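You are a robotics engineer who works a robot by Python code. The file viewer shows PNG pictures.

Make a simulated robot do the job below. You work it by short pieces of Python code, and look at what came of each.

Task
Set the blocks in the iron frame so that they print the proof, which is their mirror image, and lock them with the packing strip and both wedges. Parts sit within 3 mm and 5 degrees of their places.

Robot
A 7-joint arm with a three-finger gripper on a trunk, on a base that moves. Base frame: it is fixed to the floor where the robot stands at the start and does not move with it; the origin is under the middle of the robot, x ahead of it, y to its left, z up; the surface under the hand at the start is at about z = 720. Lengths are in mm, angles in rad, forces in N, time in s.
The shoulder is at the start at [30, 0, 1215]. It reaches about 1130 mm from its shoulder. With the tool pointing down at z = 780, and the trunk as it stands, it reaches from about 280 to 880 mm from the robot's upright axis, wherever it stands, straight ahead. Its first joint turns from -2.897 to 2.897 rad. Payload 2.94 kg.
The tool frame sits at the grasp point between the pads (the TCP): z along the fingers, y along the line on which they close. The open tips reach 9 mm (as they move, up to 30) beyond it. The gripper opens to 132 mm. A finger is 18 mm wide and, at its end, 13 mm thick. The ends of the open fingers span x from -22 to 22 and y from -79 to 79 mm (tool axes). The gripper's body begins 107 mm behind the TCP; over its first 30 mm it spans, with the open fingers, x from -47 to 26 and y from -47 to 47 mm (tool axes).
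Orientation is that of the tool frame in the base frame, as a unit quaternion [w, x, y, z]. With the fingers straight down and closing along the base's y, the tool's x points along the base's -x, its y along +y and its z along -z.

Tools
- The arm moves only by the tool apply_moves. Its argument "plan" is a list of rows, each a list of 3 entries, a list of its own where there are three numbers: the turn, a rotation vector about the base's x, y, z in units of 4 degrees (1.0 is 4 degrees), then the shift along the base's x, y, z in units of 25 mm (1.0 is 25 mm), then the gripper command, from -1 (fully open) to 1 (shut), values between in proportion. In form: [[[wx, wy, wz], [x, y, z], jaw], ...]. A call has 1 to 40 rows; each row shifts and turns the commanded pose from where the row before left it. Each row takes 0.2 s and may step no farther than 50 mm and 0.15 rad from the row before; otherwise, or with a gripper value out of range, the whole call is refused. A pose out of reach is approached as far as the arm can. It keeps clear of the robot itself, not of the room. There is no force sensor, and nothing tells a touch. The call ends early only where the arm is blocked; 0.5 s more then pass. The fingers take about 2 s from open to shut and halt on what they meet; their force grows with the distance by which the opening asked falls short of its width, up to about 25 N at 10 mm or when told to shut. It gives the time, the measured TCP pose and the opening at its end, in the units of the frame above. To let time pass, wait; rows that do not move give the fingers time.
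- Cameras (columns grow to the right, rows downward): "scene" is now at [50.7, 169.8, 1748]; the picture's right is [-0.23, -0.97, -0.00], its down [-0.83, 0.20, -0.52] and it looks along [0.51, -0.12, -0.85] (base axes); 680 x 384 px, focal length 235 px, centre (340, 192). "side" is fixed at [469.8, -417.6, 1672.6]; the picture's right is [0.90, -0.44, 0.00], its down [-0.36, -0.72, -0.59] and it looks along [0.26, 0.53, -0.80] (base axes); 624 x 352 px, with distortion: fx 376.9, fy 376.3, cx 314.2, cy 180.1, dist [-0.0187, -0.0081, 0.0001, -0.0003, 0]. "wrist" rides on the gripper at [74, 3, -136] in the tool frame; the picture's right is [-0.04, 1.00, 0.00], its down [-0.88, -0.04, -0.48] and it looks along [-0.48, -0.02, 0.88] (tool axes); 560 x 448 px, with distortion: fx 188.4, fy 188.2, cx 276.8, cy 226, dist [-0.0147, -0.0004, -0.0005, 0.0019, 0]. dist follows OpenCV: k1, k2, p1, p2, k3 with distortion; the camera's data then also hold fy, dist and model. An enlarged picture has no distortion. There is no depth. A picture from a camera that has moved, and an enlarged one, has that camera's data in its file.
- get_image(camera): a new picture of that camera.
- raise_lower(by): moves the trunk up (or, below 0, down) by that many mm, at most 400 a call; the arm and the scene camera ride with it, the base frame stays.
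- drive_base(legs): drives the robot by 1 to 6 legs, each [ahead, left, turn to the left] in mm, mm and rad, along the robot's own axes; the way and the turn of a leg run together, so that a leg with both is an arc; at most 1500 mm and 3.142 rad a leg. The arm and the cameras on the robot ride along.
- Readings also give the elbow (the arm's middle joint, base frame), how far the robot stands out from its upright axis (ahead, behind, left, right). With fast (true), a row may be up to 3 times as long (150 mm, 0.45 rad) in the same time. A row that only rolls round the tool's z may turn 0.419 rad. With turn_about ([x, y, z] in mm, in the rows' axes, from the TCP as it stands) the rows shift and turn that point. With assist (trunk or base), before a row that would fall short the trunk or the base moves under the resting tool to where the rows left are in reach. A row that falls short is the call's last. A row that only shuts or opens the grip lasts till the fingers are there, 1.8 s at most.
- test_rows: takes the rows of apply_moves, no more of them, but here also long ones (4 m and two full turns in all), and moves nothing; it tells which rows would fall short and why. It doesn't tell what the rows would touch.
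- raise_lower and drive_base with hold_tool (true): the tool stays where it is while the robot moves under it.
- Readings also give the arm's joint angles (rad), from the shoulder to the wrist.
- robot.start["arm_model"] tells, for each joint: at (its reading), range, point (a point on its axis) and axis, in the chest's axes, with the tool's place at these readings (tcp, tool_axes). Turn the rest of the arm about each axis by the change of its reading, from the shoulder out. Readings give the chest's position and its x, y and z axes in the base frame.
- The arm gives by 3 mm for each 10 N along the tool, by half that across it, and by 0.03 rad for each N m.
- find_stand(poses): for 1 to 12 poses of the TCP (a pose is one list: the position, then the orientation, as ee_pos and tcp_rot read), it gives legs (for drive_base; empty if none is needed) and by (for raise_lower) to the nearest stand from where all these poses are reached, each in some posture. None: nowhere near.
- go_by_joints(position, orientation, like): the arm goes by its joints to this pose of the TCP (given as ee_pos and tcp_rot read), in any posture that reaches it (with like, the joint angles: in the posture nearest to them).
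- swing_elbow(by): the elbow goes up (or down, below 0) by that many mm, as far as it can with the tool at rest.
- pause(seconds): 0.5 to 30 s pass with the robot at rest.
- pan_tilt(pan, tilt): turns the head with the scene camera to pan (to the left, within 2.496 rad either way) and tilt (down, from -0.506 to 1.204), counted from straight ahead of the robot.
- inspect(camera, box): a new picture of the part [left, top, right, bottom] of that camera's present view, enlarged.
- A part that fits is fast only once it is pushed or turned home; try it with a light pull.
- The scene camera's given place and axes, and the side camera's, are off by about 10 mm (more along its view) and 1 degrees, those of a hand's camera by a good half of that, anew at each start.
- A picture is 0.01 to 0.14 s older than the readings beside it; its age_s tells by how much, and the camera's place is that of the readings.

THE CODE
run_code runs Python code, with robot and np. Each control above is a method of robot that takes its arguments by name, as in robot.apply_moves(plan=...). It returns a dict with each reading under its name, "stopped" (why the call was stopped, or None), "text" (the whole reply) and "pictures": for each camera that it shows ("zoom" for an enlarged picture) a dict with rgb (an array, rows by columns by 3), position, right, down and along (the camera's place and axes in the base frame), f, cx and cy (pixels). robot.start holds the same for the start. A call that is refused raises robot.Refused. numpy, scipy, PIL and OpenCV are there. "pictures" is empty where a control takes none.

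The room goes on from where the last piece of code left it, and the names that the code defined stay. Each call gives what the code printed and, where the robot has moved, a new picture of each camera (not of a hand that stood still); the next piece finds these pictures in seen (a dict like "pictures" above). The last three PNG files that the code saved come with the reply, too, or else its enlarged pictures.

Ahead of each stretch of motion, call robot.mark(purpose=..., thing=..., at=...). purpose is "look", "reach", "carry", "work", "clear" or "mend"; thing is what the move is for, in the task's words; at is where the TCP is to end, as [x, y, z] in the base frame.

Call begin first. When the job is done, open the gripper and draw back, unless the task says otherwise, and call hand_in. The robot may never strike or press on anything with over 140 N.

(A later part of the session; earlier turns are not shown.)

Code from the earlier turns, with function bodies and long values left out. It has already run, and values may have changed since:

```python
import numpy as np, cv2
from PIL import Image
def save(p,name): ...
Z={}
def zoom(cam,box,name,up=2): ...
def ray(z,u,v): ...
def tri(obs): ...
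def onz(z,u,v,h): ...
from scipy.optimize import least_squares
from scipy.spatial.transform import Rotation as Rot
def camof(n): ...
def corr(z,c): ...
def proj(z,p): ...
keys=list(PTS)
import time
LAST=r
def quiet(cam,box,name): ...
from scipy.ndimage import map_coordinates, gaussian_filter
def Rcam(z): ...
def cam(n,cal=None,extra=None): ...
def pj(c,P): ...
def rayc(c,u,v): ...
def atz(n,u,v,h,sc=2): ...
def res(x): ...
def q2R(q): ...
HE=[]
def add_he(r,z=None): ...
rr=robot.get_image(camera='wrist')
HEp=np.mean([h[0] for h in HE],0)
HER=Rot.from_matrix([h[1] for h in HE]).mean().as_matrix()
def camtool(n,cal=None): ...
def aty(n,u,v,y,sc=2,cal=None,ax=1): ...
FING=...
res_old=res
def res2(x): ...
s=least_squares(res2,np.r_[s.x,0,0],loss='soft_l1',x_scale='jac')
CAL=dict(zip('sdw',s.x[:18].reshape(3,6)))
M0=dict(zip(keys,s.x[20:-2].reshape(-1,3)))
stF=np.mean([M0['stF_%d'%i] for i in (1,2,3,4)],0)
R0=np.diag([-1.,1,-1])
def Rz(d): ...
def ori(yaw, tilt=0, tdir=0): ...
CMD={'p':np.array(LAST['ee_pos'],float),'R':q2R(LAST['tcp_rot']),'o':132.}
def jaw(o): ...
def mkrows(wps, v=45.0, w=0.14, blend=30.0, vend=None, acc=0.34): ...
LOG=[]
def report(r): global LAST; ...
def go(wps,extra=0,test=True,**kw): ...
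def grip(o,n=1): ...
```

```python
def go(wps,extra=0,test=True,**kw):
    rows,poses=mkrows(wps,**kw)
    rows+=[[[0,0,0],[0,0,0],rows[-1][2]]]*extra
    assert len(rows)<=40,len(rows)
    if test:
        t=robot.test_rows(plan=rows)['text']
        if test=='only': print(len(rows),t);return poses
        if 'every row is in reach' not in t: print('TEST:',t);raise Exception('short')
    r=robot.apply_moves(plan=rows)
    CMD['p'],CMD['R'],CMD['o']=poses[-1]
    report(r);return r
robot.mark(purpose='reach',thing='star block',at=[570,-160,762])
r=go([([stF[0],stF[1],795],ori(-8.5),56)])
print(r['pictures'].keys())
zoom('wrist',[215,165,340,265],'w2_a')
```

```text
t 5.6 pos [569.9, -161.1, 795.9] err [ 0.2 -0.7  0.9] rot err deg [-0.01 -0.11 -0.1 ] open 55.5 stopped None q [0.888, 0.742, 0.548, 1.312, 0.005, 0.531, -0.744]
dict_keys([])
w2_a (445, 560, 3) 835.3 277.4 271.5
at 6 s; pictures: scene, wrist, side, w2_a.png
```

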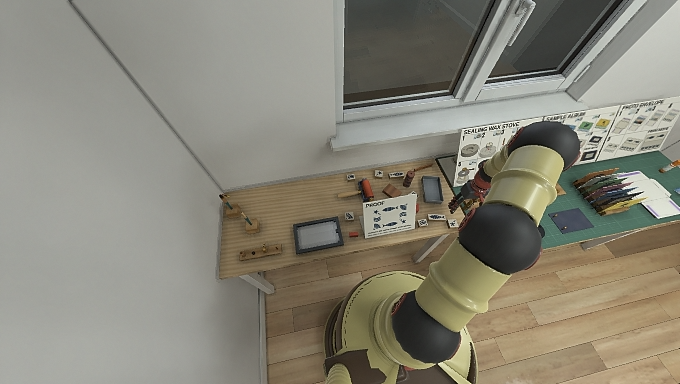

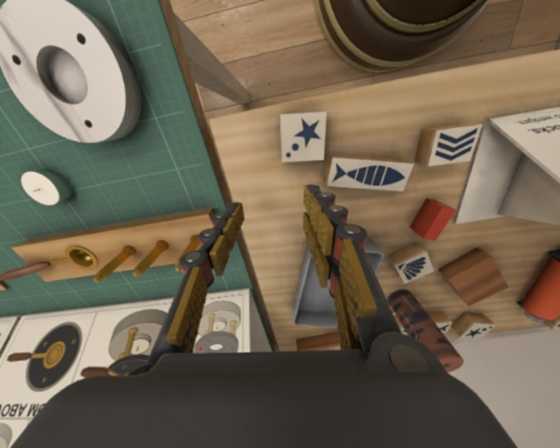

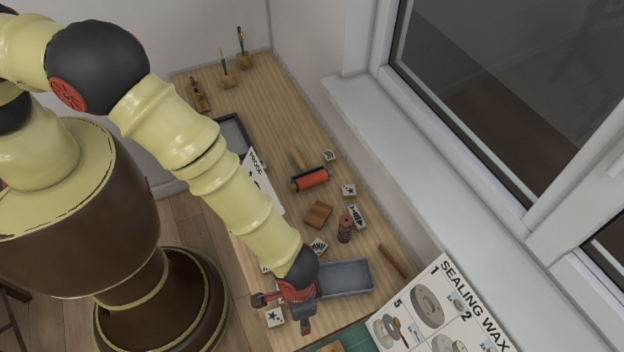

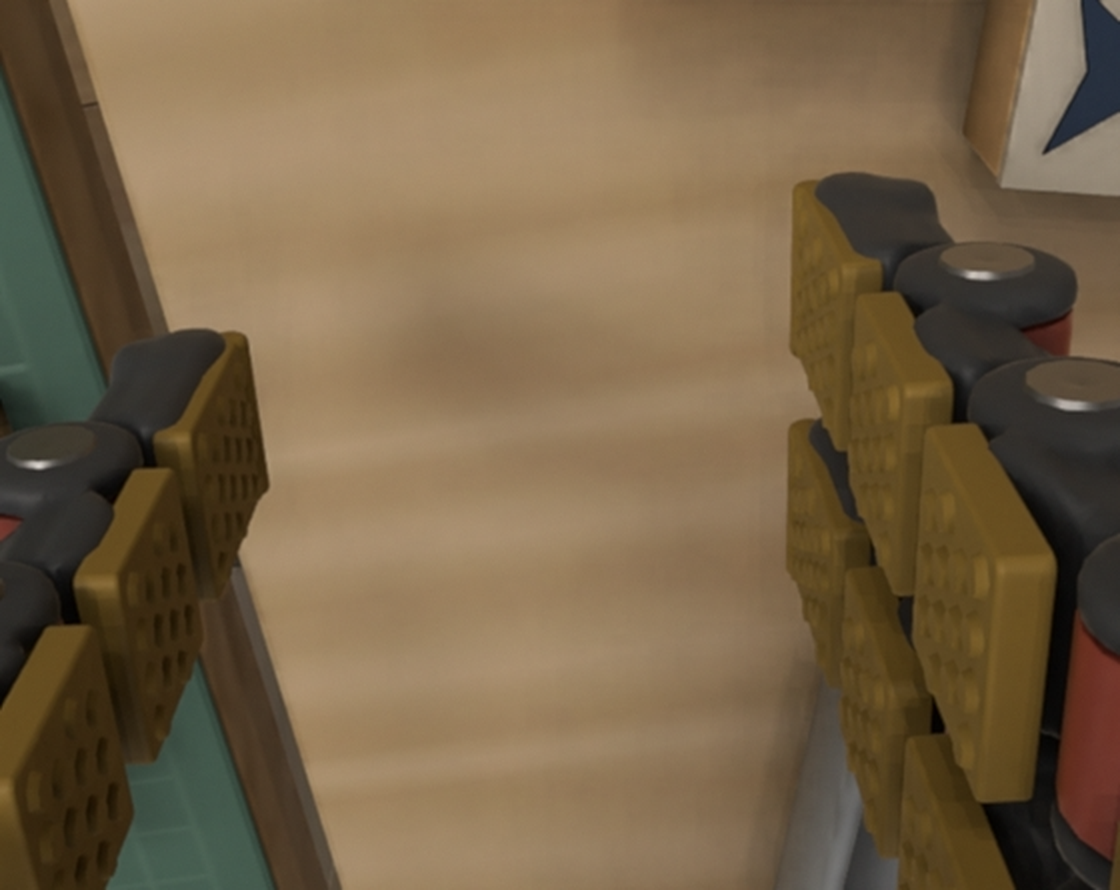

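```python
add_he(r,Z['w2_a']);print(HE[-1][0])
zoom('wrist',[260,95,360,175],'w2_b')
zoom('wrist',[320,110,500,254],'w2_c')
zoom('scene',[370,165,483,240],'s2_a')
quiet('wrist',[380,200,560,380],'w2_d')
```

```text
[  73.10882342    3.07656795 -137.54564576]
w2_b (445, 560, 3) 1035.5 96.9 726.1
w2_c (445, 560, 3) 569.2 -129.6 358.7
s2_a (384, 680, 3) 1203.9 -102.9 138.2
at 6 s; pictures: w2_b.png, w2_c.png, s2_a.png
```

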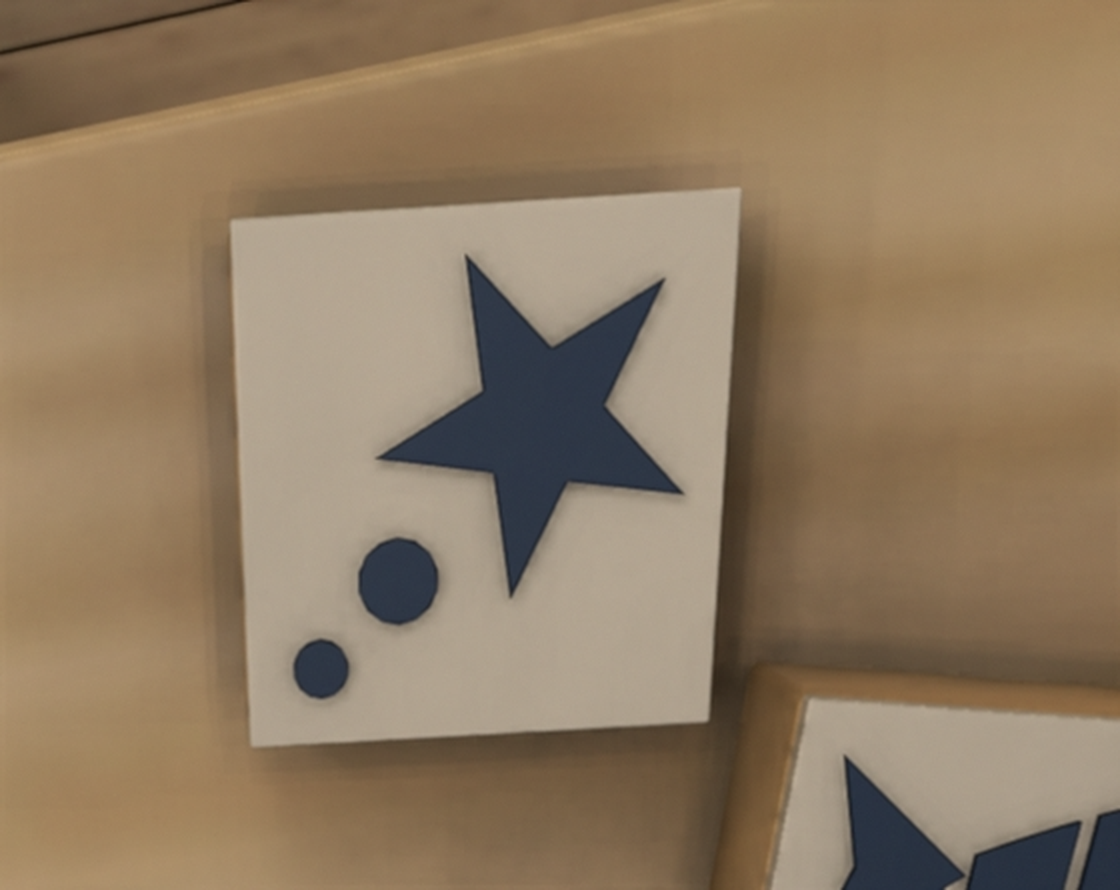

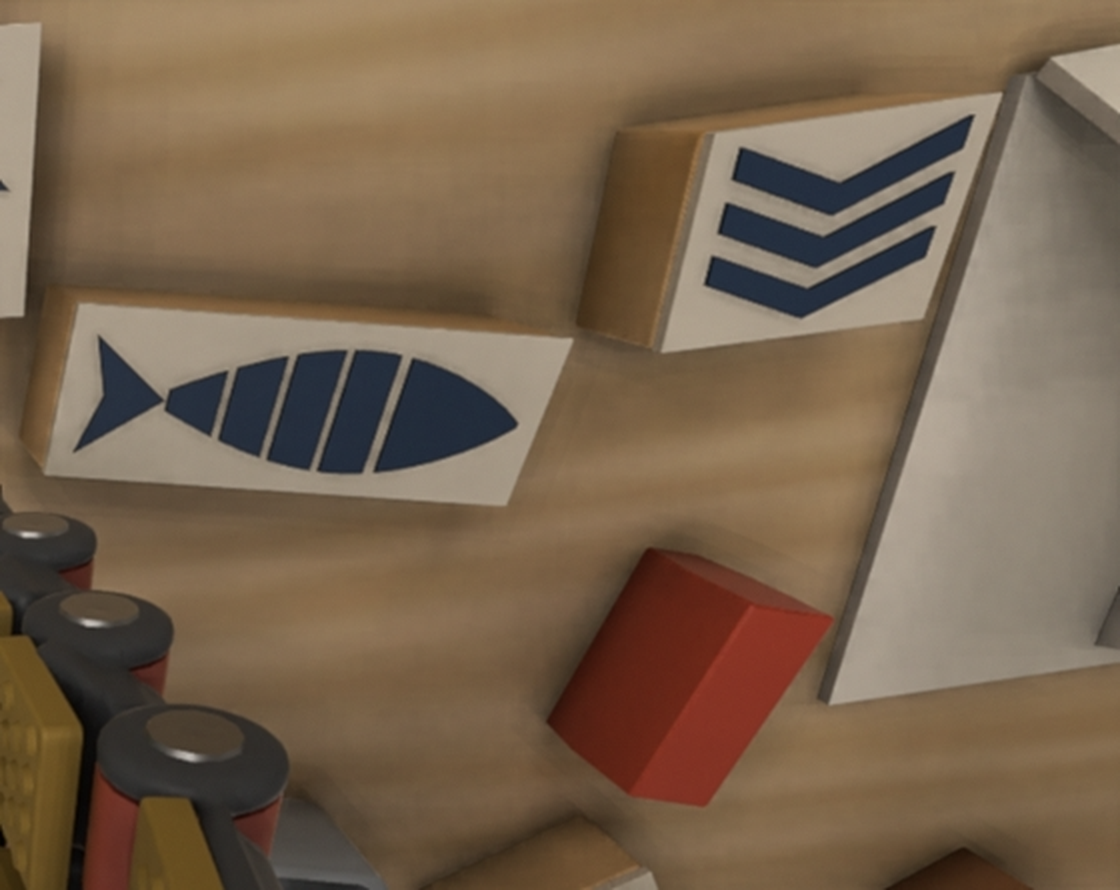

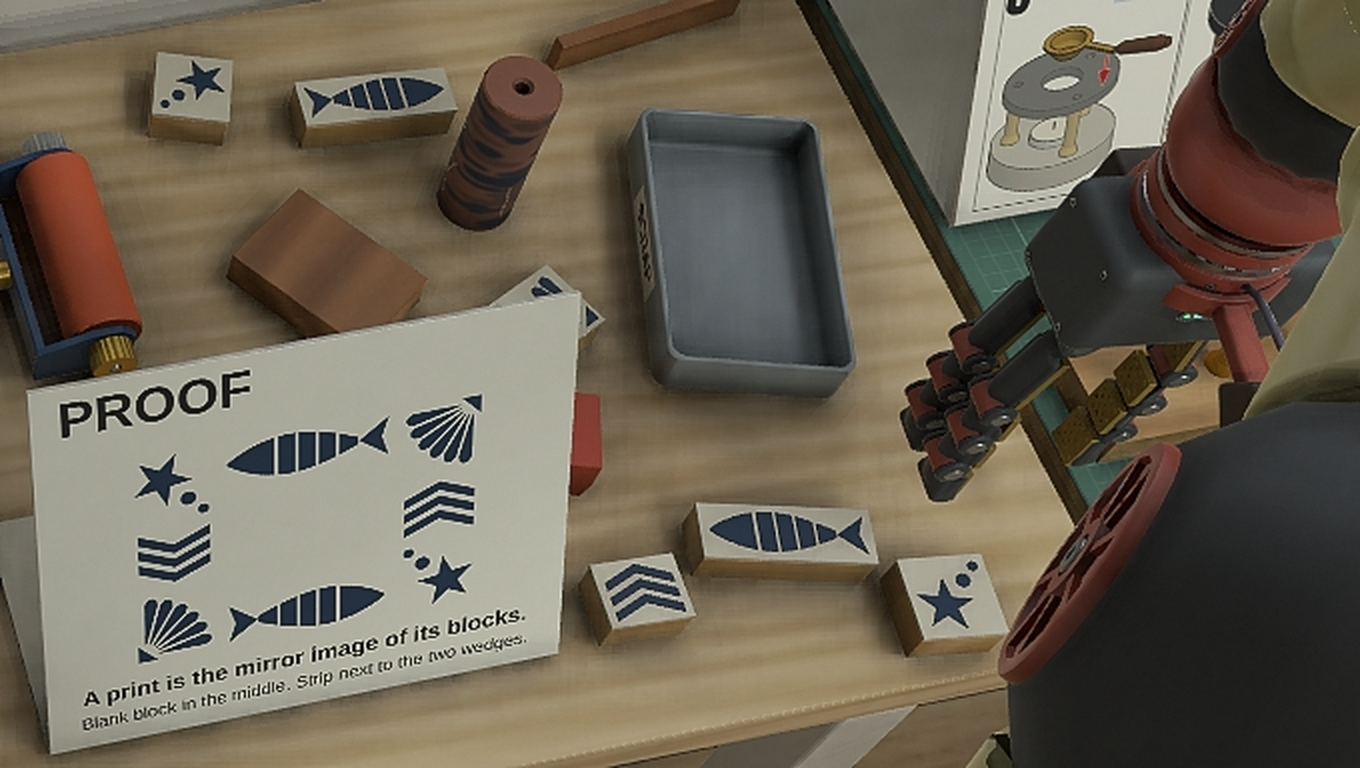

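```python
from PIL import ImageDraw
def rect(o):
    x,y,a,L,W,z=o[:6];R=Rz(a)
    return np.array([[x,y,z]])+np.array([[L/2,W/2,0],[L/2,-W/2,0],[-L/2,-W/2,0],[-L/2,W/2,0]])@R.T
def from_corners(P,a0,z):
    P=np.array(P)[:,:2];c=P.mean(0);e=np.diff(np.r_[P,P[:1]],axis=0);an=np.degrees(np.arctan2(e[:,1],e[:,0]));l=np.linalg.norm(e,axis=1)
    a=a0+np.average((an-a0+45)%90-45,weights=l);q=(P-c)@Rz(a)[:2,:2]
    return np.array([c[0],c[1],a,2*np.abs(q[:,0]).mean(),2*np.abs(q[:,1]).mean(),z])
_ch={}
def chan(n,mode):
    key=(n,id(Z[n]['rgb']),mode)
    if key not in _ch:
        im=Z[n]['rgb'].astype(float)
        g={'b':im[...,2],'l':im.mean(2),'r':im[...,0]-im[...,1]}[mode]
        if mode!='r': g=np.log(g+25)
        else: g=g/100
        _ch[key]=gaussian_filter(g,0.6)
    return _ch[key]
def edge(n,c,A,B,inside,rng=1.5,mode='b',pol=-1,t0=.08,t1=.92,ns=10,thr=0.02,pick='first',minpx=2.5):
    # subpixel points on the picture edge near segment AB; pol: sign of change going from inside outwards
    g=chan(n,mode);H,W=g.shape;a,b,i=pj(c,np.array([A,B,inside]));d=b-a;L=np.linalg.norm(d)
    if L<8: return np.zeros((0,2))
    d/=L;nn=np.array([-d[1],d[0]])
    if nn@(i-a)>0: nn=-nn
    rp=max(minpx,rng*c[2]/np.linalg.norm((A+B)/2-c[0]));ss=np.arange(-rp-1,rp+1.01,.25);out=[]
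    seg=L*(t1-t0)/ns
    for t in t0+(np.arange(ns)+.5)/ns*(t1-t0):
        p=a+(b-a)*t;al=np.linspace(-seg/2,seg/2,max(2,int(seg)))
        q=p+ss[:,None,None]*nn+al[None,:,None]*d
        if q[...,0].min()<1 or q[...,1].min()<1 or q[...,0].max()>W-1 or q[...,1].max()>H-1: continue
        pr=map_coordinates(g,[q[...,1]-.5,q[...,0]-.5],order=1).mean(1)
        dg=pol*np.gradient(gaussian_filter(pr,1.5),.25)
        pk=[k for k in range(3,len(dg)-3) if dg[k]>=dg[k-1] and dg[k]>dg[k+1] and dg[k]>max(thr,.3*dg.max())]
        if not pk: continue
        k=pk[0] if pick=='first' else pk[-1] if pick=='last' else max(pk,key=lambda k:dg[k]) if pick=='max' else min(pk,key=lambda k:abs(ss[k]))
        m=dg[k-1]-2*dg[k]+dg[k+1];out.append(p+nn*(ss[k]+(.125*(dg[k-1]-dg[k+1])/m if m<0 else 0)))
    out=np.array(out).reshape(-1,2)
    if len(out)<4: return np.zeros((0,2))
    best=None
    for i in range(len(out)):
        for j in range(i+2,len(out)):
            dd=out[j]-out[i];dd/=np.linalg.norm(dd)
            if abs(dd@nn)>.12: continue
            e=np.abs((out-out[i])@np.array([-dd[1],dd[0]]));m=e<.45;sc=m.sum()-e[m].mean()
            if best is None or sc>best[0]: best=(sc,m)
    if best is None or best[1].sum()<4: return np.zeros((0,2))
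    return out[best[1]]
def lres(c,A,B,pts):
    a,b=pj(c,np.array([A,B]));d=(b-a)/np.linalg.norm(b-a)
    return (pts-a)@np.array([-d[1],d[0]])
def overlay(n,c,polys=(),pts=(),name=None,up=2):
    im=Image.fromarray(Z[n]['rgb']);im=im.resize((im.width*up,im.height*up),Image.LANCZOS);dr=ImageDraw.Draw(im)
    for P in polys:
        q=pj(c,P)*up-.5;dr.line([tuple(x) for x in np.r_[q,q[:1]]],fill=(0,255,0),width=1)
    for p in pts:
        for u,v in np.array(p)*up-.5: dr.ellipse([u-1.5,v-1.5,u+1.5,v+1.5],fill=(255,0,0))
    im.save((name or n+'_o')+'.png')
ZT=740.7
OB={k:from_corners([M0['%s_%d'%(k,i)] for i in (1,2,3,4)],a,ZT) for k,a in [('stF',-8),('stB',-20),('chF',-3),('chB',-3),('fiF',-15),('shR',-66)]}
OB['stF2']=from_corners([atz('w2_b',u,v,ZT) for u,v in [(231,220),(741,187),(709,721),(251,747)]],-8,ZT)
OB['fiB']=from_corners([atz('s2_a',u,v,ZT) for u,v in [(293,81),(444,68),(458,106),(305,121)]],-6,ZT)
OB['shL']=from_corners([atz('s_frame',u,v,ZT) for u,v in [(968,86),(1089,76),(1088,182),(962,192)]],-7,ZT)
OB['bl']=from_corners([atz('d_mid',u,v,739.3) for u,v in [(419,107),(603,193),(460,423),(270,333)]],34,739.3)
for k,o in OB.items(): print(k,o.round(1))
print('fiF in w2', from_corners([atz('w2_c',u,v,ZT) for u,v in [(80,304),(573,338),(506,506),(47,475)]],-15,ZT).round(1))
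print('chF in w2', from_corners([atz('w2_c',u,v,ZT) for u,v in [(715,132),(1002,93),(923,319),(662,353)]],-3,ZT).round(1))
for n,u,v,y in [('w2_a',246,335,-28.1),('w2_a',269,486,-28.1),('w2_a',794,184,28.1),('w2_a',791,352,28.1),('w2_a',790,423,28.1),('w2_a',787,566,28.1)]:
    print(n,u,v,aty(n,u,v,y).round(1))
```

```text
stF [ 569.7 -160.4   -8.6   39.3   39.6  740.7]
stB [869.2 127.7 -21.1  39.6  39.6 740.7]
chF [551.1  14.8  -3.9  31.4  39.6 740.7]
chB [881.8 277.9  -2.7  31.7  39.8 740.7]
fiF [563.1 -61.9 -15.5  27.4  79.8 740.7]
shR [699.8   0.6 -66.4  39.1  39.3 740.7]
stF2 [ 517.7 -121.7   -8.4   39.7   39.8  740.7]
fiB [841.5  38.1  -6.2  25.1  80.1 740.7]
shL [662.3 341.8  -7.2  39.6  40.  740.7]
bl [749.1  95.4  34.3  79.   55.  739.3]
fiF in w2 [564.3 -61.2 -15.3  27.7  79.8 740.7]
chF in w2 [552.2  16.1  -3.9  31.9  40.  740.7]
w2_a 246 335 [  8.9 -28.1  30.3]
w2_a 269 486 [ -8.5 -28.1  30.1]
w2_a 794 184 [22.4 28.1 28.3]
w2_a 791 352 [ 4.5 28.1 28.7]
w2_a 790 423 [-3.5 28.1 28.7]
w2_a 787 566 [-21.4  28.1  29.6]
at 6 s; pictures: none, as the robot has not moved
```

```python
FING+=[]
def stop(n): return n.split('_')[0]
EX={}
def camx(n): return cam(n,None,EX.get(stop(n)))
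def edges_of(n,c,o,rng=1.5,sides=(0,1,2,3),**kw):
    P=rect(o) if len(o)!=4 else o;ce=P.mean(0);return [(i,e) for i in sides for e in [edge(n,c,P[i],P[(i+1)%4],ce,rng,**kw)] if len(e)]
VIEWS={'s_frame':['shL'],'s_back':['chB','stB','fiB','shR'],'s_right':['shR','chF','fiF','stF'],'d_mid':['fiB','shR'],'d_front':['chF','fiF','shR'],'d_back':['chB','stB'],'d_near':['stF','fiF'],
'w0_a':['stF','chF'],'w0_b':['chB'],'w1_a':['stF','fiF','chF'],'w1_b':['shR','stB','fiB'],'w2_b':['stF2'],'w2_c':['fiF','chF'],'w2_d':['shR','stB'],'s2_a':['stB','fiB','chF','fiF','stF2'],'s1_a':['shL'],'s1_b':['chB','stB','fiB'],'s1_c':['chF','fiF','stF','fiB','stB']}
OB['fiB'][3]=27.5
SZ={'sq':39.6,'ch':31.6,'fw':27.6,'fl':79.6}
def size(k,S): return {'st':(S[0],S[0]),'sh':(S[0],S[0]),'ch':(S[1],S[0]),'fi':(S[2],S[3])}[k[:2]]
def collect(rng):
    OBS=[]
    for n,ks in VIEWS.items():
        c=camx(n)
        for k in ks:
            for i,e in edges_of(n,c,OB[k],rng): OBS.append((n,k,i,e))
    return OBS
def BA(OBS,verbose=True):
    global CAL,ZT
    ks=sorted({o[1] for o in OBS});st=sorted({stop(o[0]) for o in OBS if o[0][0]!='d'});vs=sorted({o[0] for o in OBS})
    def unpack(x):
        cal=dict(zip('sdw',x[:18].reshape(3,6)));S=x[18:22];zt=x[22];dy,dz=x[23:25];j=25
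        ex=dict(zip(st,x[j:j+6*len(st)].reshape(-1,6)));j+=6*len(st)
        ob={k:np.r_[x[j+3*i:j+3*i+3],size(k,S),zt] for i,k in enumerate(ks)}
        return cal,S,zt,dy,dz,ex,ob
    def f(x):
        cal,S,zt,dy,dz,ex,ob=unpack(x);cs={n:cam(n,cal,ex.get(stop(n))) for n in vs};Rc={k:rect(o) for k,o in ob.items()};r=[]
        for n,k,i,e in OBS: r.append(lres(cs[n],Rc[k][i],Rc[k][(i+1)%4],e)/0.8)
        for c,s in zip(cal.values(),[1,1,.55]): r+=[c[:3]/(7*s),c[3:]/(0.012*s)]
        for e in ex.values(): r+=[e[:3]/.5,e[3:]/.001]
        for n,u,v,p in FING: r.append((pj(camtool(n,cal),np.array(p,float)+[0,np.sign(p[1])*dy,dz])-[u/2,v/2])/2.0)
        r.append([dy/1,dz/.7,(zt-741)/4])
        return np.concatenate(r)
    x0=np.r_[CAL['s'],CAL['d'],CAL['w'],list(SZ.values()),ZT,0,0,np.ravel([EX.get(s,np.zeros(6)) for s in st]),np.ravel([OB[k][:3] for k in ks])]
    s=least_squares(f,x0,loss='soft_l1',x_scale='jac',max_nfev=40)
    cal,S,zt,dy,dz,ex,ob=unpack(s.x);CAL=cal;ZT=zt;EX.update(ex);OB.update(ob);SZ.update(zip(SZ,S))
    if verbose:
        print('cal',{k:v.round(4) for k,v in cal.items()},'S',S.round(2),'zt',zt,dy,dz,'cost',s.cost)
        for k,e in ex.items(): print(k,e[:3].round(2),(e[3:]*1000).round(1))
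        for k,o in ob.items(): print(k,o.round(2))
        for n in vs:
            print(n,[(k,i,round(float(lres(camx(n),rect(OB[k])[i],rect(OB[k])[(i+1)%4],e).mean()),1)) for m,k,i,e in OBS if m==n])
t0=time.time();BA(collect(2.0),False);BA(collect(1.2));print(time.time()-t0)
```

```text
cal {'s': array([ 0.3756, -2.7103, -4.5079,  0.0036, -0.0046, -0.0113]), 'd': array([ 4.185 , -4.6608,  0.0013,  0.0069,  0.0066,  0.0026]), 'w': array([ 4.8658, -0.3803,  5.2722, -0.007 , -0.0049,  0.0066])} S [39.85 31.92 27.89 79.86] zt 740.4933389094209 0.22628620818710926 -0.04381640017204737 cost 54.85357334897101
s [-0.03 -0.02  0.23] [-0.1 -0.   0. ]
s1 [-0.01  0.01 -0.17] [ 0.  -0.  -0.1]
s2 [ 0.04  0.01 -0.03] [0.  0.  0.1]
w0 [0.33 0.11 0.15] [ 0.2 -1.8 -0. ]
w1 [-0.05  0.31 -0.33] [0.4 0.8 0. ]
w2 [-0.28 -0.56  0.11] [-0.8  0.3 -0.2]
chB [880.72 278.35  -2.68  31.92  39.85 740.49]
chF [551.51  14.25  -3.79  31.92  39.85 740.49]
fiB [842.55  37.44  -5.53  27.89  79.86 740.49]
fiF [563.82 -62.57 -15.25  27.89  79.86 740.49]
shL [660.91 341.1   -7.27  39.85  39.85 740.49]
shR [700.31   0.32 -66.31  39.85  39.85 740.49]
stB [869.11 128.02 -21.05  39.85  39.85 740.49]
stF [ 570.84 -161.22   -8.39   39.85   39.85  740.49]
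stF2 [ 517.7  -122.91   -8.29   39.85   39.85  740.49]
d_back [('chB', 0, -0.1), ('chB', 1, -0.0), ('chB', 2, -0.2), ('chB', 3, -0.1), ('stB', 0, 0.0), ('stB', 1, 0.1), ('stB', 2, 0.1), ('stB', 3, -0.0)]
d_front [('chF', 0, 0.1), ('chF', 1, 0.1), ('chF', 2, -0.1), ('chF', 3, 0.1), ('fiF', 0, 0.0), ('fiF', 2, 0.1), ('fiF', 3, -0.0), ('shR', 0, -0.0), ('shR', 1, -0.1), ('shR', 2, 0.1), ('shR', 3, 0.2)]
d_mid [('fiB', 0, 0.0), ('fiB', 1, -0.1), ('fiB', 2, 0.1), ('fiB', 3, 0.1), ('shR', 0, 0.0), ('shR', 1, 0.1), ('shR', 2, -0.0), ('shR', 3, -0.1)]
d_near [('stF', 0, -0.0), ('stF', 1, 0.1), ('stF', 2, -0.0), ('stF', 3, 0.0), ('fiF', 0, 0.0), ('fiF', 1, 0.1), ('fiF', 2, 0.1)]
s1_a [('shL', 0, 0.0), ('shL', 1, 0.1), ('shL', 2, 0.1), ('shL', 3, 0.1)]
s1_b [('chB', 0, -0.1), ('chB', 1, 0.1), ('chB', 2, 0.0), ('chB', 3, -0.0), ('stB', 0, 0.0), ('stB', 1, 0.1), ('stB', 2, 0.0), ('stB', 3, 0.1), ('fiB', 0, 0.1), ('fiB', 1, 0.1), ('fiB', 2, -0.1), ('fiB', 3, 0.1)]
s1_c [('chF', 0, -0.1), ('chF', 1, -0.0), ('chF', 2, -0.1), ('chF', 3, 0.1), ('fiF', 0, -0.0), ('fiF', 1, 0.0), ('fiF', 2, 0.0), ('fiF', 3, 0.1), ('stF', 0, -0.0), ('stF', 1, 0.0), ('stF', 2, -0.0), ('stF', 3, 0.1)]
s2_a [('stB', 0, -0.1), ('stB', 1, 0.1), ('stB', 2, -0.0), ('stB', 3, 0.0), ('fiB', 0, 0.0), ('fiB', 1, 0.0), ('fiB', 2, -0.0), ('fiB', 3, 0.1), ('chF', 0, -0.1), ('chF', 1, 0.1), ('chF', 2, -0.1), ('chF', 3, 0.0), ('fiF', 0, -0.1), ('fiF', 1, -0.0), ('fiF', 2, -0.1), ('fiF', 3, 0.1), ('stF2', 0, -0.1), ('stF2', 1, 0.0), ('stF2', 2, -0.1), ('stF2', 3, -0.0)]
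s_back [('chB', 0, -0.3), ('chB', 1, -0.1), ('chB', 2, -0.5), ('chB', 3, 0.0), ('stB', 0, -0.1), ('stB', 1, -0.1), ('stB', 2, -0.1), ('stB', 3, -0.1), ('fiB', 0, -0.0), ('fiB', 2, -0.0), ('fiB', 3, -0.0), ('shR', 0, 0.0), ('shR', 1, -0.1), ('shR', 2, -0.1), ('shR', 3, -0.1)]
s_frame [('shL', 0, -0.1), ('shL', 1, -0.1), ('shL', 2, -0.2), ('shL', 3, -0.1)]
s_right [('shR', 0, 0.0), ('shR', 1, -0.1), ('shR', 2, -0.0), ('shR', 3, 0.0), ('chF', 0, -0.2), ('chF', 1, -0.0), ('chF', 2, -0.3), ('chF', 3, 0.1), ('fiF', 0, -0.2), ('fiF', 1, 0.1), ('fiF', 2, -0.1), ('fiF', 3, -0.1), ('stF', 0, -0.1), ('stF', 1, 0.1), ('stF', 2, -0.0), ('stF', 3, -0.0)]
w0_a [('stF', 0, -0.3), ('stF', 1, 0.2), ('stF', 2, -0.3), ('stF', 3, 1.3), ('chF', 0, 1.6), ('chF', 1, -0.1), ('chF', 2, 0.3), ('chF', 3, -0.2)]
w0_b [('chB', 0, -0.2), ('chB', 1, -0.5), ('chB', 2, -0.2), ('chB', 3, -0.4)]
w1_a [('stF', 0, 0.0), ('stF', 1, -0.1), ('stF', 2, -0.0), ('stF', 3, -0.0), ('fiF', 0, 0.0), ('fiF', 1, 0.0), ('fiF', 2, -0.1), ('fiF', 3, -0.0), ('chF', 0, 0.0), ('chF', 1, -0.2), ('chF', 2, 0.2), ('chF', 3, -0.0)]
w1_b [('shR', 0, -0.0), ('shR', 1, -0.2), ('shR', 2, -0.1), ('shR', 3, -0.1), ('stB', 0, -0.1), ('stB', 1, -0.3), ('stB', 2, -0.1), ('stB', 3, -0.2), ('fiB', 0, -0.1), ('fiB', 2, 0.0), ('fiB', 3, -0.1)]
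w2_b [('stF2', 0, 0.3), ('stF2', 1, -0.0), ('stF2', 2, 0.3), ('stF2', 3, -0.0)]
w2_c [('fiF', 0, 0.0), ('fiF', 1, -0.1), ('fiF', 2, -0.0), ('fiF', 3, 0.0), ('chF', 0, 0.1), ('chF', 1, 0.2), ('chF', 2, 0.1), ('chF', 3, 0.0)]
w2_d [('shR', 0, -0.0), ('shR', 1, 0.1), ('shR', 2, 0.1), ('shR', 3, -0.3), ('stB', 1, -0.1), ('stB', 2, -0.2), ('stB', 3, -0.1)]
5.596931457519531
at 6 s; pictures: none, as the robot has not moved
```

```python
def toolpose(c):
    p,R=c[:2];ct=camtool('w2_a');Rt=R@ct[1].T;return p-Rt@ct[0],Rt
def ypr(R):
    D=R@R0.T;yaw=np.degrees(np.arctan2(D[1,0]-D[0,1],D[0,0]+D[1,1]));return yaw,np.degrees(np.arcsin(R[0,2])),np.degrees(np.arcsin(R[1,2]))
p,R=toolpose(camx('w2_b'));print(p,ypr(R),p-CMD['p'])
o=OB['stF2'];g=np.array([o[0],o[1],0])+Rz(o[2])@[-7,0,0]
zg=ZT-6.5+29.8
robot.mark(purpose='reach',thing='star block',at=[g[0],g[1],zg])
r=go([([g[0],g[1],790],ori(o[2]),52),([g[0],g[1],zg],ori(o[2]),52)],v=30,blend=15)
z=quiet('wrist',[220,160,335,252],'w3_a');add_he(r,z);print(HE[-1][0])
c=cam('w3_a');E=edges_of('w3_a',c,o,2.5);overlay('w3_a',c,[rect(o)],[e for i,e in E])
p,R=toolpose(c);print(p,ypr(R),p-CMD['p'])
```

```text
[ 570.28304925 -161.1190749   797.31532916] (np.float64(-8.427293881892234), np.float64(-0.04282966761641064), np.float64(-0.03524019629332866)) [ 0.56946742 -0.68790837  2.31532916]
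t 7.2 pos [511.6, -121.4, 764.6] err [0.8 0.5 0.8] rot err deg [ 0.11 -0.12 -0.31] open 51.9 stopped None q [0.925, 0.674, 0.646, 1.443, 0.007, 0.374, -0.782]
[  75.77863462    2.14045953 -137.33574541]
[ 509.17147846 -121.25319323  765.50303139] (np.float64(-8.448488903012953), np.float64(-0.16491476947081876), np.float64(0.1502765716141336)) [-1.59958071  0.64562353  1.70969248]
at 7 s; pictures: scene, wrist, side, w3_a_o.png
```

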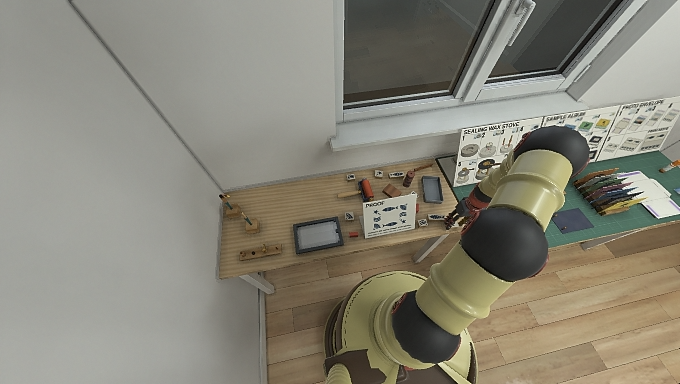

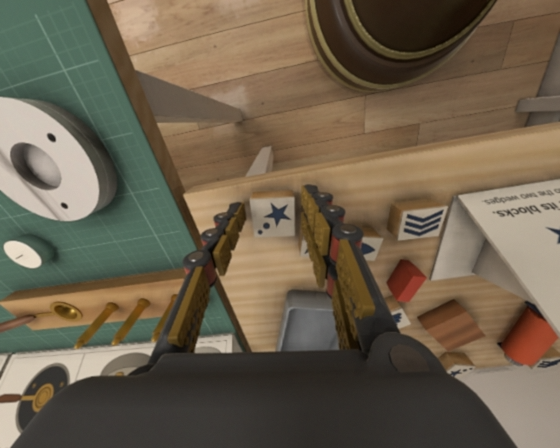

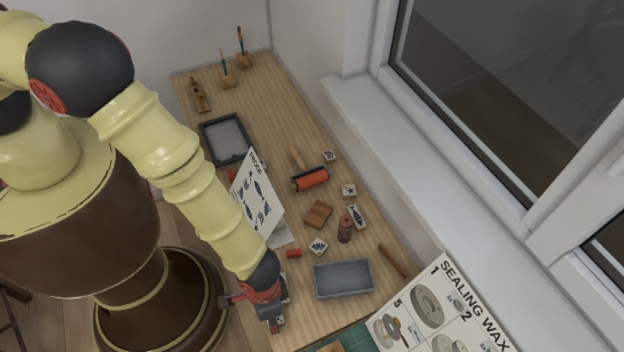

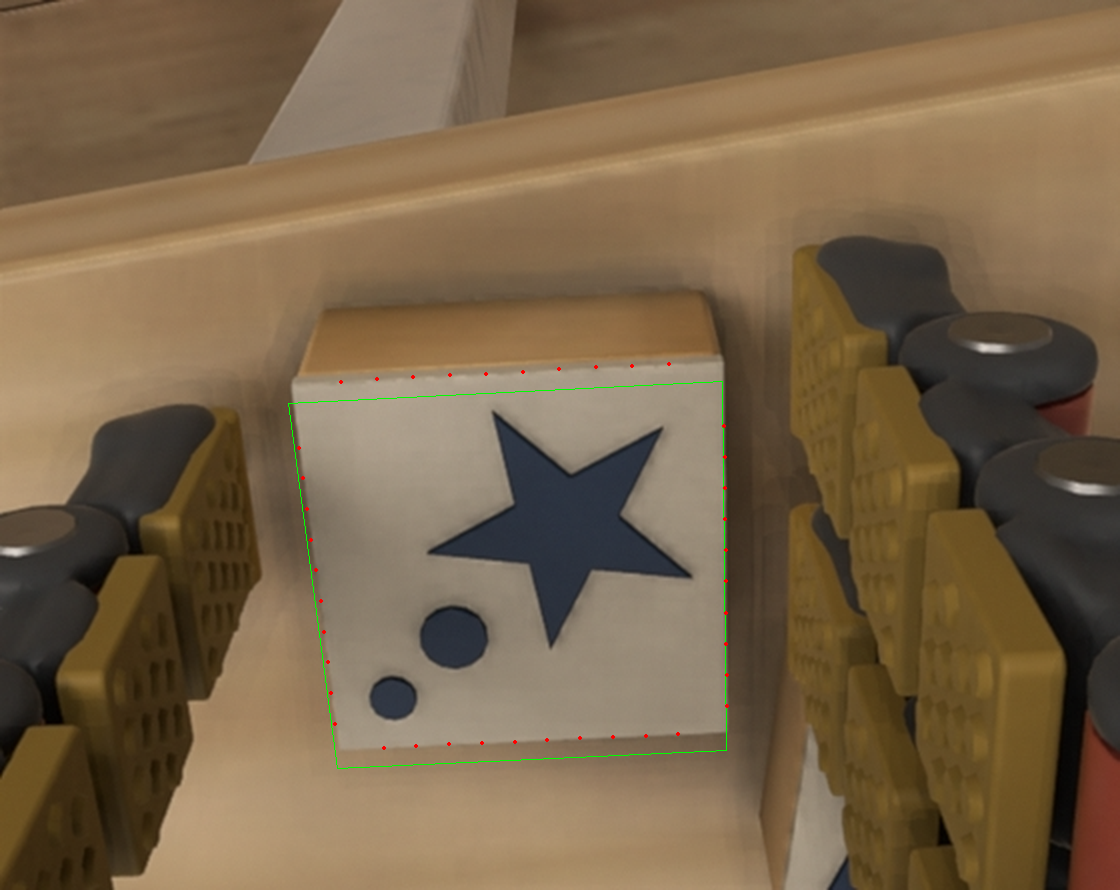

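```python
def T2(o):  # block in tool frame: x,y,z of top centre, yaw, tilt about x, tilt about y
    return Rot.from_euler('y',o[5],degrees=True).as_matrix()@Rot.from_euler('x',o[4],degrees=True).as_matrix()@Rz(o[3])
def rectT(o,L,W): return np.array(o[:3])+np.array([[L/2,W/2,0],[L/2,-W/2,0],[-L/2,-W/2,0],[-L/2,W/2,0]])@T2(o).T
def inhand(n,L,W,o0,ts=1.0,sides=(0,1,2,3),show=True,rngs=(3,1.2),**kw):
    c=camtool(n);o=np.array(o0,float);o0=o.copy()
    for rng in rngs:
        E=edges_of(n,c,rectT(o,L,W),rng,sides,**kw)
        def f(x):
            P=rectT(x,L,W);return np.concatenate([lres(c,P[i],P[(i+1)%4],e)/.6 for i,e in E]+[(x[4:]-o0[4:])/ts,(x[:3]-o0[:3])/10])
        o=least_squares(f,o,loss='soft_l1').x
    P=rectT(o,L,W)
    print('in tool frame',o.round(2),[(i,len(e),round(float(lres(c,P[i],P[(i+1)%4],e).mean()),2)) for i,e in E])
    if show: overlay(n,c,[P],[e for i,e in E])
    return o
S=SZ['sq']
h=inhand('w3_a',S,S,[-7,0,24,0,0,0],ts=.1,show=False)
h=inhand('w3_a',S,S,[-7,0,24,0,0,0],ts=10,show=False)
```

```text
in tool frame [-7.31 -0.26 26.29 -0.18 -0.   -0.06] [(0, 10, 0.11), (1, 9, -0.13), (2, 10, 0.13), (3, 10, -0.11)]
in tool frame [-7.39 -0.26 26.46 -0.19  0.03 -0.33] [(0, 10, 0.0), (1, 9, -0.02), (2, 10, 0.01), (3, 10, -0.01)]
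at 7 s; pictures: none, as the robot has not moved
```

```python
def chan(n,mode):
    key=(n,id(Z[n]['rgb']),mode)
    if key not in _ch2:
        im=Z[n]['rgb'].astype(float)
        g={'b':im[...,2],'l':im.mean(2),'r':im[...,0]-im[...,1]}[mode]/100
        _ch2[key]=gaussian_filter(g,0.6)
    return _ch2[key]
_ch2={}
quiet('wrist',[380,180,470,252],'w3_b');quiet('wrist',[380,240,560,384],'w3_c')
VIEWS.update({'w3_a':['stF2'],'w3_b':['chF'],'w3_c':['stB']})
VIEWS['w0_a']=['stF']
def BA(OBS,verbose=True):
    global CAL,ZT
    ks=sorted({o[1] for o in OBS});st=sorted({stop(o[0]) for o in OBS if o[0][0]!='d'});vs=sorted({o[0] for o in OBS})
    def unpack(x):
        cal=dict(zip('sdw',x[:18].reshape(3,6)));S=x[18:22];zt=x[22];dy,dz=x[23:25];j=28
        ex=dict(zip(st,x[j:j+6*len(st)].reshape(-1,6)));j+=6*len(st)
        ob={k:np.r_[x[j+3*i:j+3*i+3],size(k,S),zt] for i,k in enumerate(ks)}
        return cal,S,zt,dy,dz,ex,ob
    def f(x):
        cal,S,zt,dy,dz,ex,ob=unpack(x);cs={n:cam(n,cal,ex.get(stop(n))) for n in vs};Rc={k:rect(o) for k,o in ob.items()};r=[];bi=dict(zip('sdw',x[25:28]))
        for n,k,i,e in OBS: r.append((lres(cs[n],Rc[k][i],Rc[k][(i+1)%4],e)-bi[n[0]])/0.5)
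        for c,s in zip(cal.values(),[1,1,.55]): r+=[c[:3]/(7*s),c[3:]/(0.012*s)]
        for e in ex.values(): r+=[e[:3]/1.0,e[3:]/.002]
        for n,u,v,p in FING: r.append((pj(camtool(n,cal),np.array(p,float)+[0,np.sign(p[1])*dy,dz])-[u/2,v/2])/2.0)
        r.append([dy/1,dz/.7,(zt-741)/4]);r.append(x[25:28]/.3)
        return np.concatenate(r)
    x0=np.r_[CAL['s'],CAL['d'],CAL['w'],list(SZ.values()),ZT,0,0,0,0,0,np.ravel([EX.get(s,np.zeros(6)) for s in st]),np.ravel([OB[k][:3] for k in ks])]
    s=least_squares(f,x0,loss='soft_l1',x_scale='jac',max_nfev=40)
    cal,S,zt,dy,dz,ex,ob=unpack(s.x);CAL=cal;ZT=zt;EX.update(ex);OB.update(ob);SZ.update(zip(SZ,S))
    if verbose:
        print('cal',{k:v.round(4) for k,v in cal.items()},'S',S.round(2),'zt',zt,dy,dz,'bias',s.x[25:28],'cost',s.cost)
        for k,e in ex.items(): print(k,e[:3].round(2),(e[3:]*1000).round(1))
        for k,o in ob.items(): print(k,o.round(2))
        for n in vs:
            if n[0]=='w':print(n,[(k,i,round(float(lres(camx(n),rect(OB[k])[i],rect(OB[k])[(i+1)%4],e).mean()),1)) for m,k,i,e in OBS if m==n])
EX['w3']=np.array([2.,0,0,0,0,0])
BA(collect(2.5),False);BA(collect(1.2))
S=SZ['sq'];h=inhand('w3_a',S,S,[-7,0,24,0,0,0],ts=.3,show=False)
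for n in ['w0_a','w1_a','w2_b','w3_a']:
    p,R=toolpose(camx(n));print(n,p.round(2),np.round(ypr(R),2))
print(CMD['p'])
```

```text
cal {'s': array([ 0.847 , -1.6425, -3.5989,  0.0039, -0.0046, -0.0113]), 'd': array([ 3.1116, -3.6956,  1.1283,  0.0075,  0.0069,  0.0024]), 'w': array([ 4.8026, -0.3446,  4.9976, -0.0068, -0.0044,  0.0064])} S [39.53 31.58 27.56 79.48] zt 740.7489902915191 0.334226090370539 -0.05601196326829957 bias [-0.10580849 -0.15271751 -0.18561958] cost 69.50134570269321
s [ 0.14 -0.02  0.41] [0.1 0.1 0.2]
s1 [-0.19  0.06 -0.21] [-0.1 -0.2 -0. ]
s2 [ 0.04 -0.06 -0.1 ] [-0.  -0.   0.1]
w0 [0.06 0.21 0.99] [-0.4 -0.4 -0.1]
w1 [-0.44  0.28 -0.82] [ 0.5  0.8 -0.3]
w2 [-0.61 -0.38 -0.58] [ 0.2  0.1 -0.5]
w3 [ 1.3  -0.14  0.38] [-0.7 -0.8  0.4]
chB [879.77 278.12  -2.58  31.58  39.53 740.75]
chF [550.93  14.26  -3.73  31.58  39.53 740.75]
fiB [841.57  37.46  -5.53  27.56  79.48 740.75]
fiF [563.21 -62.43 -15.26  27.56  79.48 740.75]
shL [660.1  340.79  -7.27  39.53  39.53 740.75]
shR [699.49   0.39 -66.31  39.53  39.53 740.75]
stB [868.12 127.96 -21.01  39.53  39.53 740.75]
stF [ 570.22 -160.94   -8.38   39.53   39.53  740.75]
stF2 [ 517.19 -122.61   -8.28   39.53   39.53  740.75]
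w0_a [('stF', 0, -0.3), ('stF', 1, 0.2), ('stF', 2, -0.3), ('stF', 3, 1.5)]
w0_b [('chB', 0, 0.0), ('chB', 1, -0.4), ('chB', 2, -0.1), ('chB', 3, -0.4)]
w1_a [('stF', 0, -0.2), ('stF', 1, -0.2), ('stF', 2, -0.2), ('stF', 3, -0.1), ('fiF', 0, -0.2), ('fiF', 1, -0.1), ('fiF', 2, -0.2), ('fiF', 3, -0.2), ('chF', 0, -0.1), ('chF', 1, -0.3), ('chF', 2, -0.1), ('chF', 3, -0.2)]
w1_b [('shR', 0, -0.2), ('shR', 1, -0.2), ('shR', 2, -0.2), ('shR', 3, -0.3), ('stB', 0, -0.2), ('stB', 1, -0.4), ('stB', 2, -0.2), ('stB', 3, -0.3), ('fiB', 0, -0.1), ('fiB', 2, -0.1), ('fiB', 3, -0.3)]
w2_b [('stF2', 0, -0.1), ('stF2', 1, -0.4), ('stF2', 2, -0.1), ('stF2', 3, -0.4)]
w2_c [('fiF', 0, -0.2), ('fiF', 1, -0.3), ('fiF', 2, -0.3), ('fiF', 3, -0.1), ('chF', 0, -0.2), ('chF', 1, -0.2), ('chF', 2, -0.1), ('chF', 3, -0.2)]
w2_d [('shR', 0, -0.1), ('shR', 1, -0.2), ('shR', 2, -0.1), ('shR', 3, -0.2), ('stB', 1, -0.2), ('stB', 2, -0.3), ('stB', 3, -0.3)]
w3_a [('stF2', 0, -0.2), ('stF2', 1, -0.0), ('stF2', 2, -0.2), ('stF2', 3, -0.0)]
w3_b [('chF', 0, -0.1), ('chF', 1, -0.1), ('chF', 2, -0.1), ('chF', 3, -0.1)]
w3_c [('stB', 1, -0.2), ('stB', 2, -0.2)]
in tool frame [-6.69 -0.2  25.05 -0.21  0.01 -0.27] [(0, 10, 0.04), (1, 9, -0.07), (2, 10, 0.06), (3, 10, -0.05)]
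w0_a [ 433.38 -310.32  989.9 ] [-0.04 -0.18  0.03]
w1_a [575.3   16.69 989.54] [ 0.12 -0.3   0.09]
w2_b [ 569.97 -160.83  796.62] [-8.44 -0.03  0.02]
w3_a [ 510.59 -121.46  765.95] [-8.42 -0.12  0.11]
[ 510.77105917 -121.89881676  763.79333891]
at 7 s; pictures: 048_zoom.png, 049_zoom.png
```

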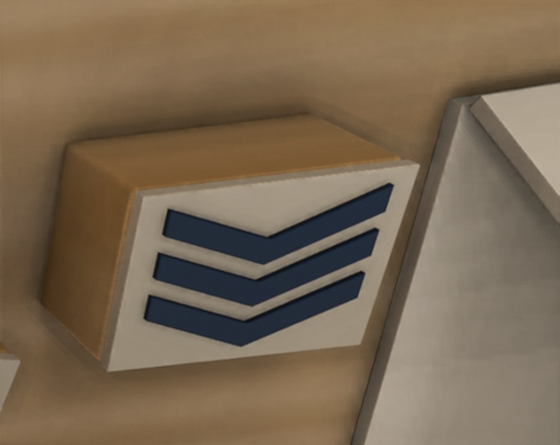

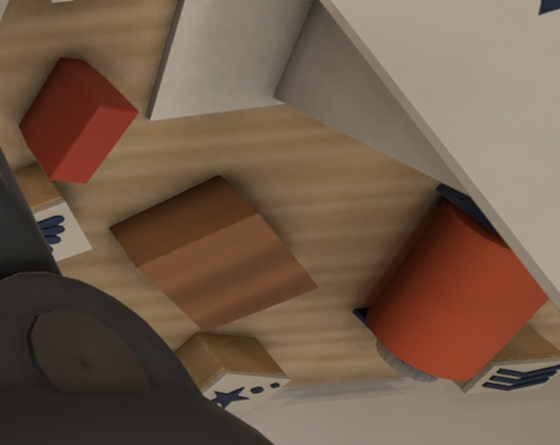

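```python
def close_at(dp,o,dyaw=0):
    dp=np.array(dp,float);rv=np.array([0,0,np.radians(dyaw)])
    r=robot.apply_moves(plan=[[(rv/np.radians(4)).tolist(),(dp/25).tolist(),jaw(CMD['o'])],[[0,0,0],[0,0,0],jaw(o)]])
    CMD['p']=CMD['p']+dp;CMD['R']=Rz(dyaw)@CMD['R'];CMD['o']=o;report(r);return r
r=close_at([0,0,-3],33)
quiet('wrist',[225,165,325,245],'w4_a')
h=inhand('w4_a',S,S,[-7,0,22,0,0,0],ts=2)
```

```text
t 8.0 pos [509.8, -121.3, 763.0] err [-1.   0.6  2.2] rot err deg [ 0.11 -0.01 -0.31] open 39.7 stopped None q [0.925, 0.681, 0.646, 1.44, 0.005, 0.372, -0.782]
in tool frame [-6.94  0.   22.15  0.04  0.06 -0.33] [(0, 10, 0.02), (1, 4, -0.05), (2, 10, 0.02), (3, 8, -0.02)]
at 8 s; pictures: scene, wrist, side, w4_a_o.png
```

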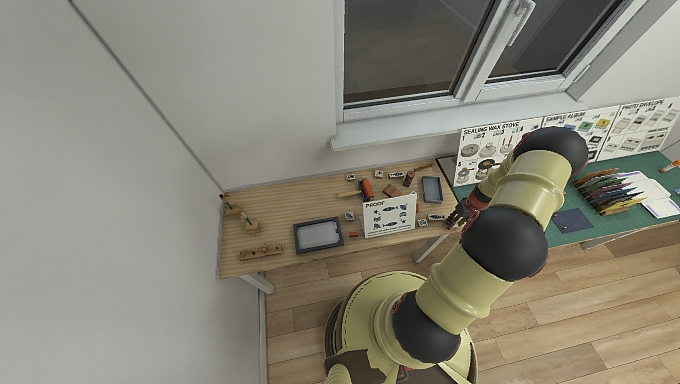

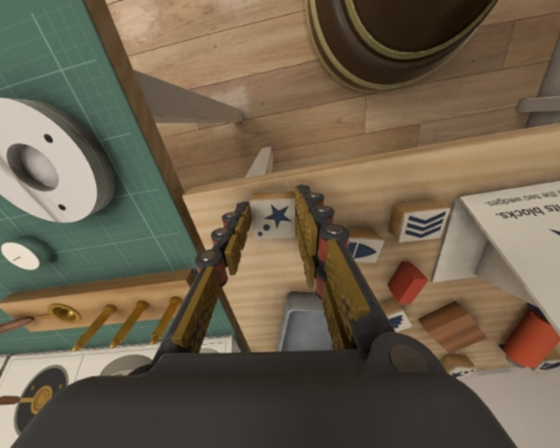

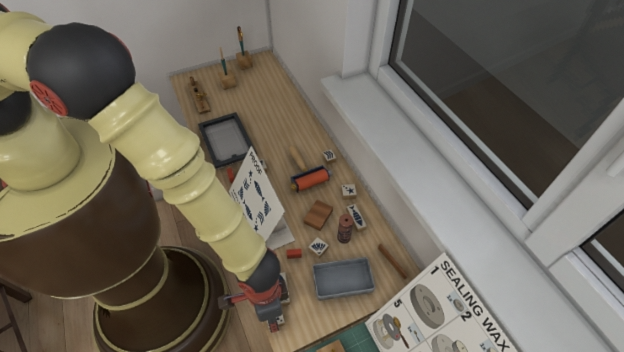

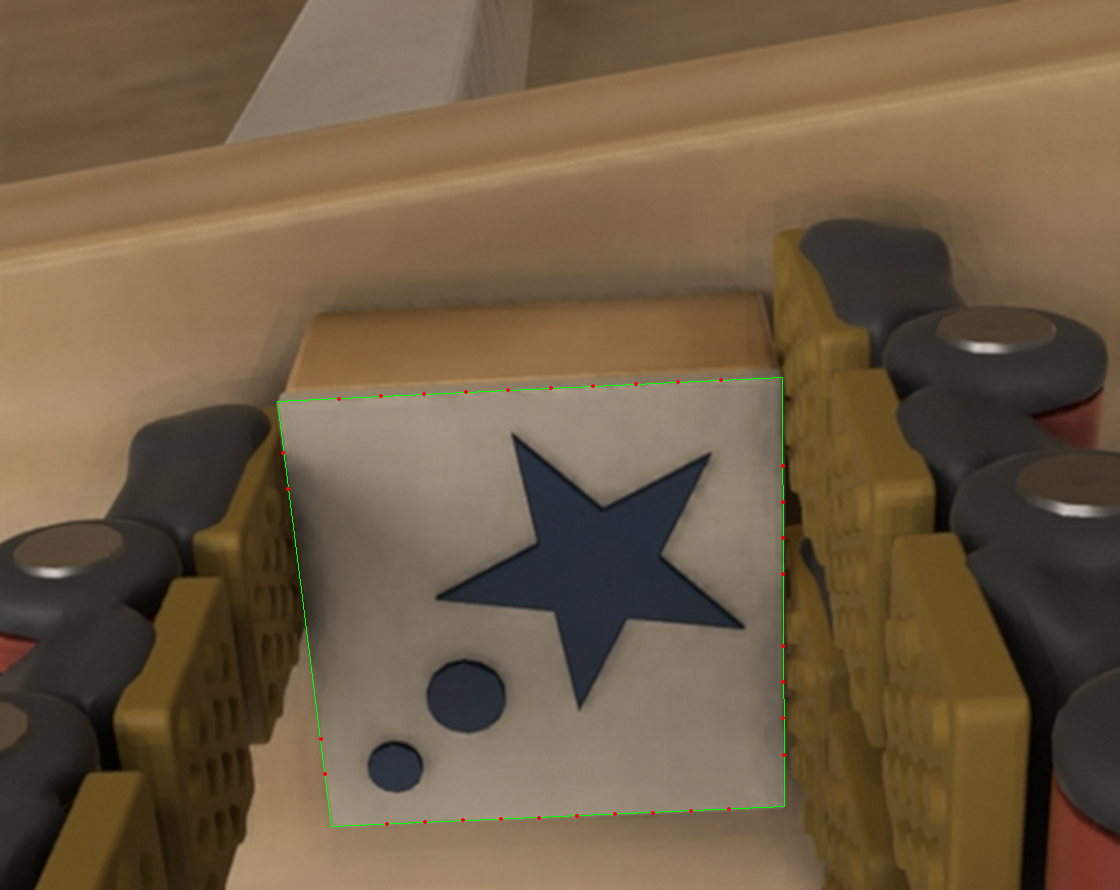

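```python
zoom('scene',[280,205,372,257],'s4_a')
def frame_from(P): pass
FR=dict(zip(['x','y','a','Li','Wi','t','z'],[0]*7))
oo=from_corners([atz('s_frame',u,v,740) for u,v in [(184,254),(858,139),(878,537),(157,663)]],-1,740);print(oo)
ii=from_corners([atz('s_frame',u,v,740) for u,v in [(227,284),(817,181),(829,503),(207,613)]],-1,740);print(ii)
FR=np.array([oo[0],oo[1],oo[2],ii[3],ii[4],(oo[3]-ii[3])/2,740.])
def fr_in(F): return rect([F[0],F[1],F[2],F[3],F[4],F[6]])
def fr_out(F): return rect([F[0],F[1],F[2],F[3]+2*F[5],F[4]+2*F[5],F[6]])
def frame_edges(n,c,F,rng=1.5,ns=16,sil_only=False,skip=()):
    out=[];ce=np.array([F[0],F[1],F[6]])
    for w,P in (('i',fr_in(F)),('o',fr_out(F))):
        for i in range(4):
            if (w,i) in skip: continue
            A,B=P[i],P[(i+1)%4];nrm=(A+B)/2-ce;nrm/=np.linalg.norm(nrm);facing=nrm@(c[0]-A)>0
            sil=facing if w=='i' else not facing
            if sil: e=edge(n,c,A,B,ce,rng,'l',-1 if w=='i' else 1,.03,.97,ns,.02,'max')
            elif sil_only: continue
            else: e=edge(n,c,A,B,ce,rng,'l',1 if w=='i' else -1,.03,.97,ns,.006,'max')
            if len(e): out.append((w,i,sil,e))
    return out
def fres(c,F,w,i,sil,e):
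    P=fr_in(F) if w=='i' else fr_out(F);return lres(c,P[i],P[(i+1)%4],e)
VIEWS['s4_a']=['shL']
for rng in (2.5,1.2):
    FE={n:frame_edges(n,camx(n),FR,rng) for n in ['s_frame','s1_a','d_frame','w1_c']}
    s=least_squares(lambda F:np.concatenate([fres(camx(n),F,*e)/.5 for n in FE for e in FE[n]]),FR,loss='soft_l1');FR=s.x;print(FR.round(2))
for n in FE: print(n,[(w,i,int(sil),len(e),round(float(fres(camx(n),FR,w,i,sil,e).mean()),2)) for w,i,sil,e in FE[n]])
overlay('d_frame',camx('d_frame'),[fr_in(FR),fr_out(FR)],[e[3] for e in FE['d_frame']])
overlay('w1_c',camx('w1_c'),[fr_in(FR),fr_out(FR)],[e[3] for e in FE['w1_c']])
```

```text
s4_a (384, 680, 3) 1736.4 443.4 -96.0
[602.84300784 502.00427719  -1.41341497 140.26167406 212.50095253 740.        ]
[603.0450067  502.01843089  -1.37090217 113.14096582 184.71219912 740.        ]
[604.34 503.15  -1.26 113.32 186.04  13.65 737.96]
[604.5  503.27  -1.25 113.29 186.22  13.61 737.7 ]
s_frame [('i', 0, 0, 16, -0.26), ('i', 1, 1, 9, 0.84), ('i', 2, 1, 14, 0.06), ('i', 3, 0, 16, 0.19), ('o', 0, 1, 16, -0.33), ('o', 1, 0, 16, 0.34), ('o', 2, 0, 16, 0.04), ('o', 3, 1, 16, -0.13)]
s1_a [('i', 0, 0, 16, -0.24), ('i', 1, 0, 16, -0.75), ('i', 2, 1, 16, 0.01), ('i', 3, 0, 16, 0.21), ('o', 0, 1, 16, -0.21), ('o', 1, 1, 16, -0.14), ('o', 2, 0, 16, 0.11), ('o', 3, 1, 14, -2.35)]
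d_frame [('i', 0, 0, 12, 1.91), ('i', 1, 1, 12, 0.67), ('i', 2, 1, 14, -0.31), ('i', 3, 0, 16, 0.03), ('o', 0, 1, 16, 0.01), ('o', 1, 0, 12, 0.41), ('o', 2, 0, 7, 1.3), ('o', 3, 1, 16, -0.26)]
w1_c [('i', 0, 0, 16, -0.02), ('i', 1, 1, 11, -0.23), ('i', 2, 1, 12, -0.55), ('i', 3, 0, 7, 1.51), ('o', 0, 1, 15, 0.53), ('o', 1, 0, 13, -0.61), ('o', 2, 0, 5, 1.43), ('o', 3, 1, 4, 0.77)]
at 8 s; pictures: s4_a.png, d_frame_o.png, w1_c_o.png
```

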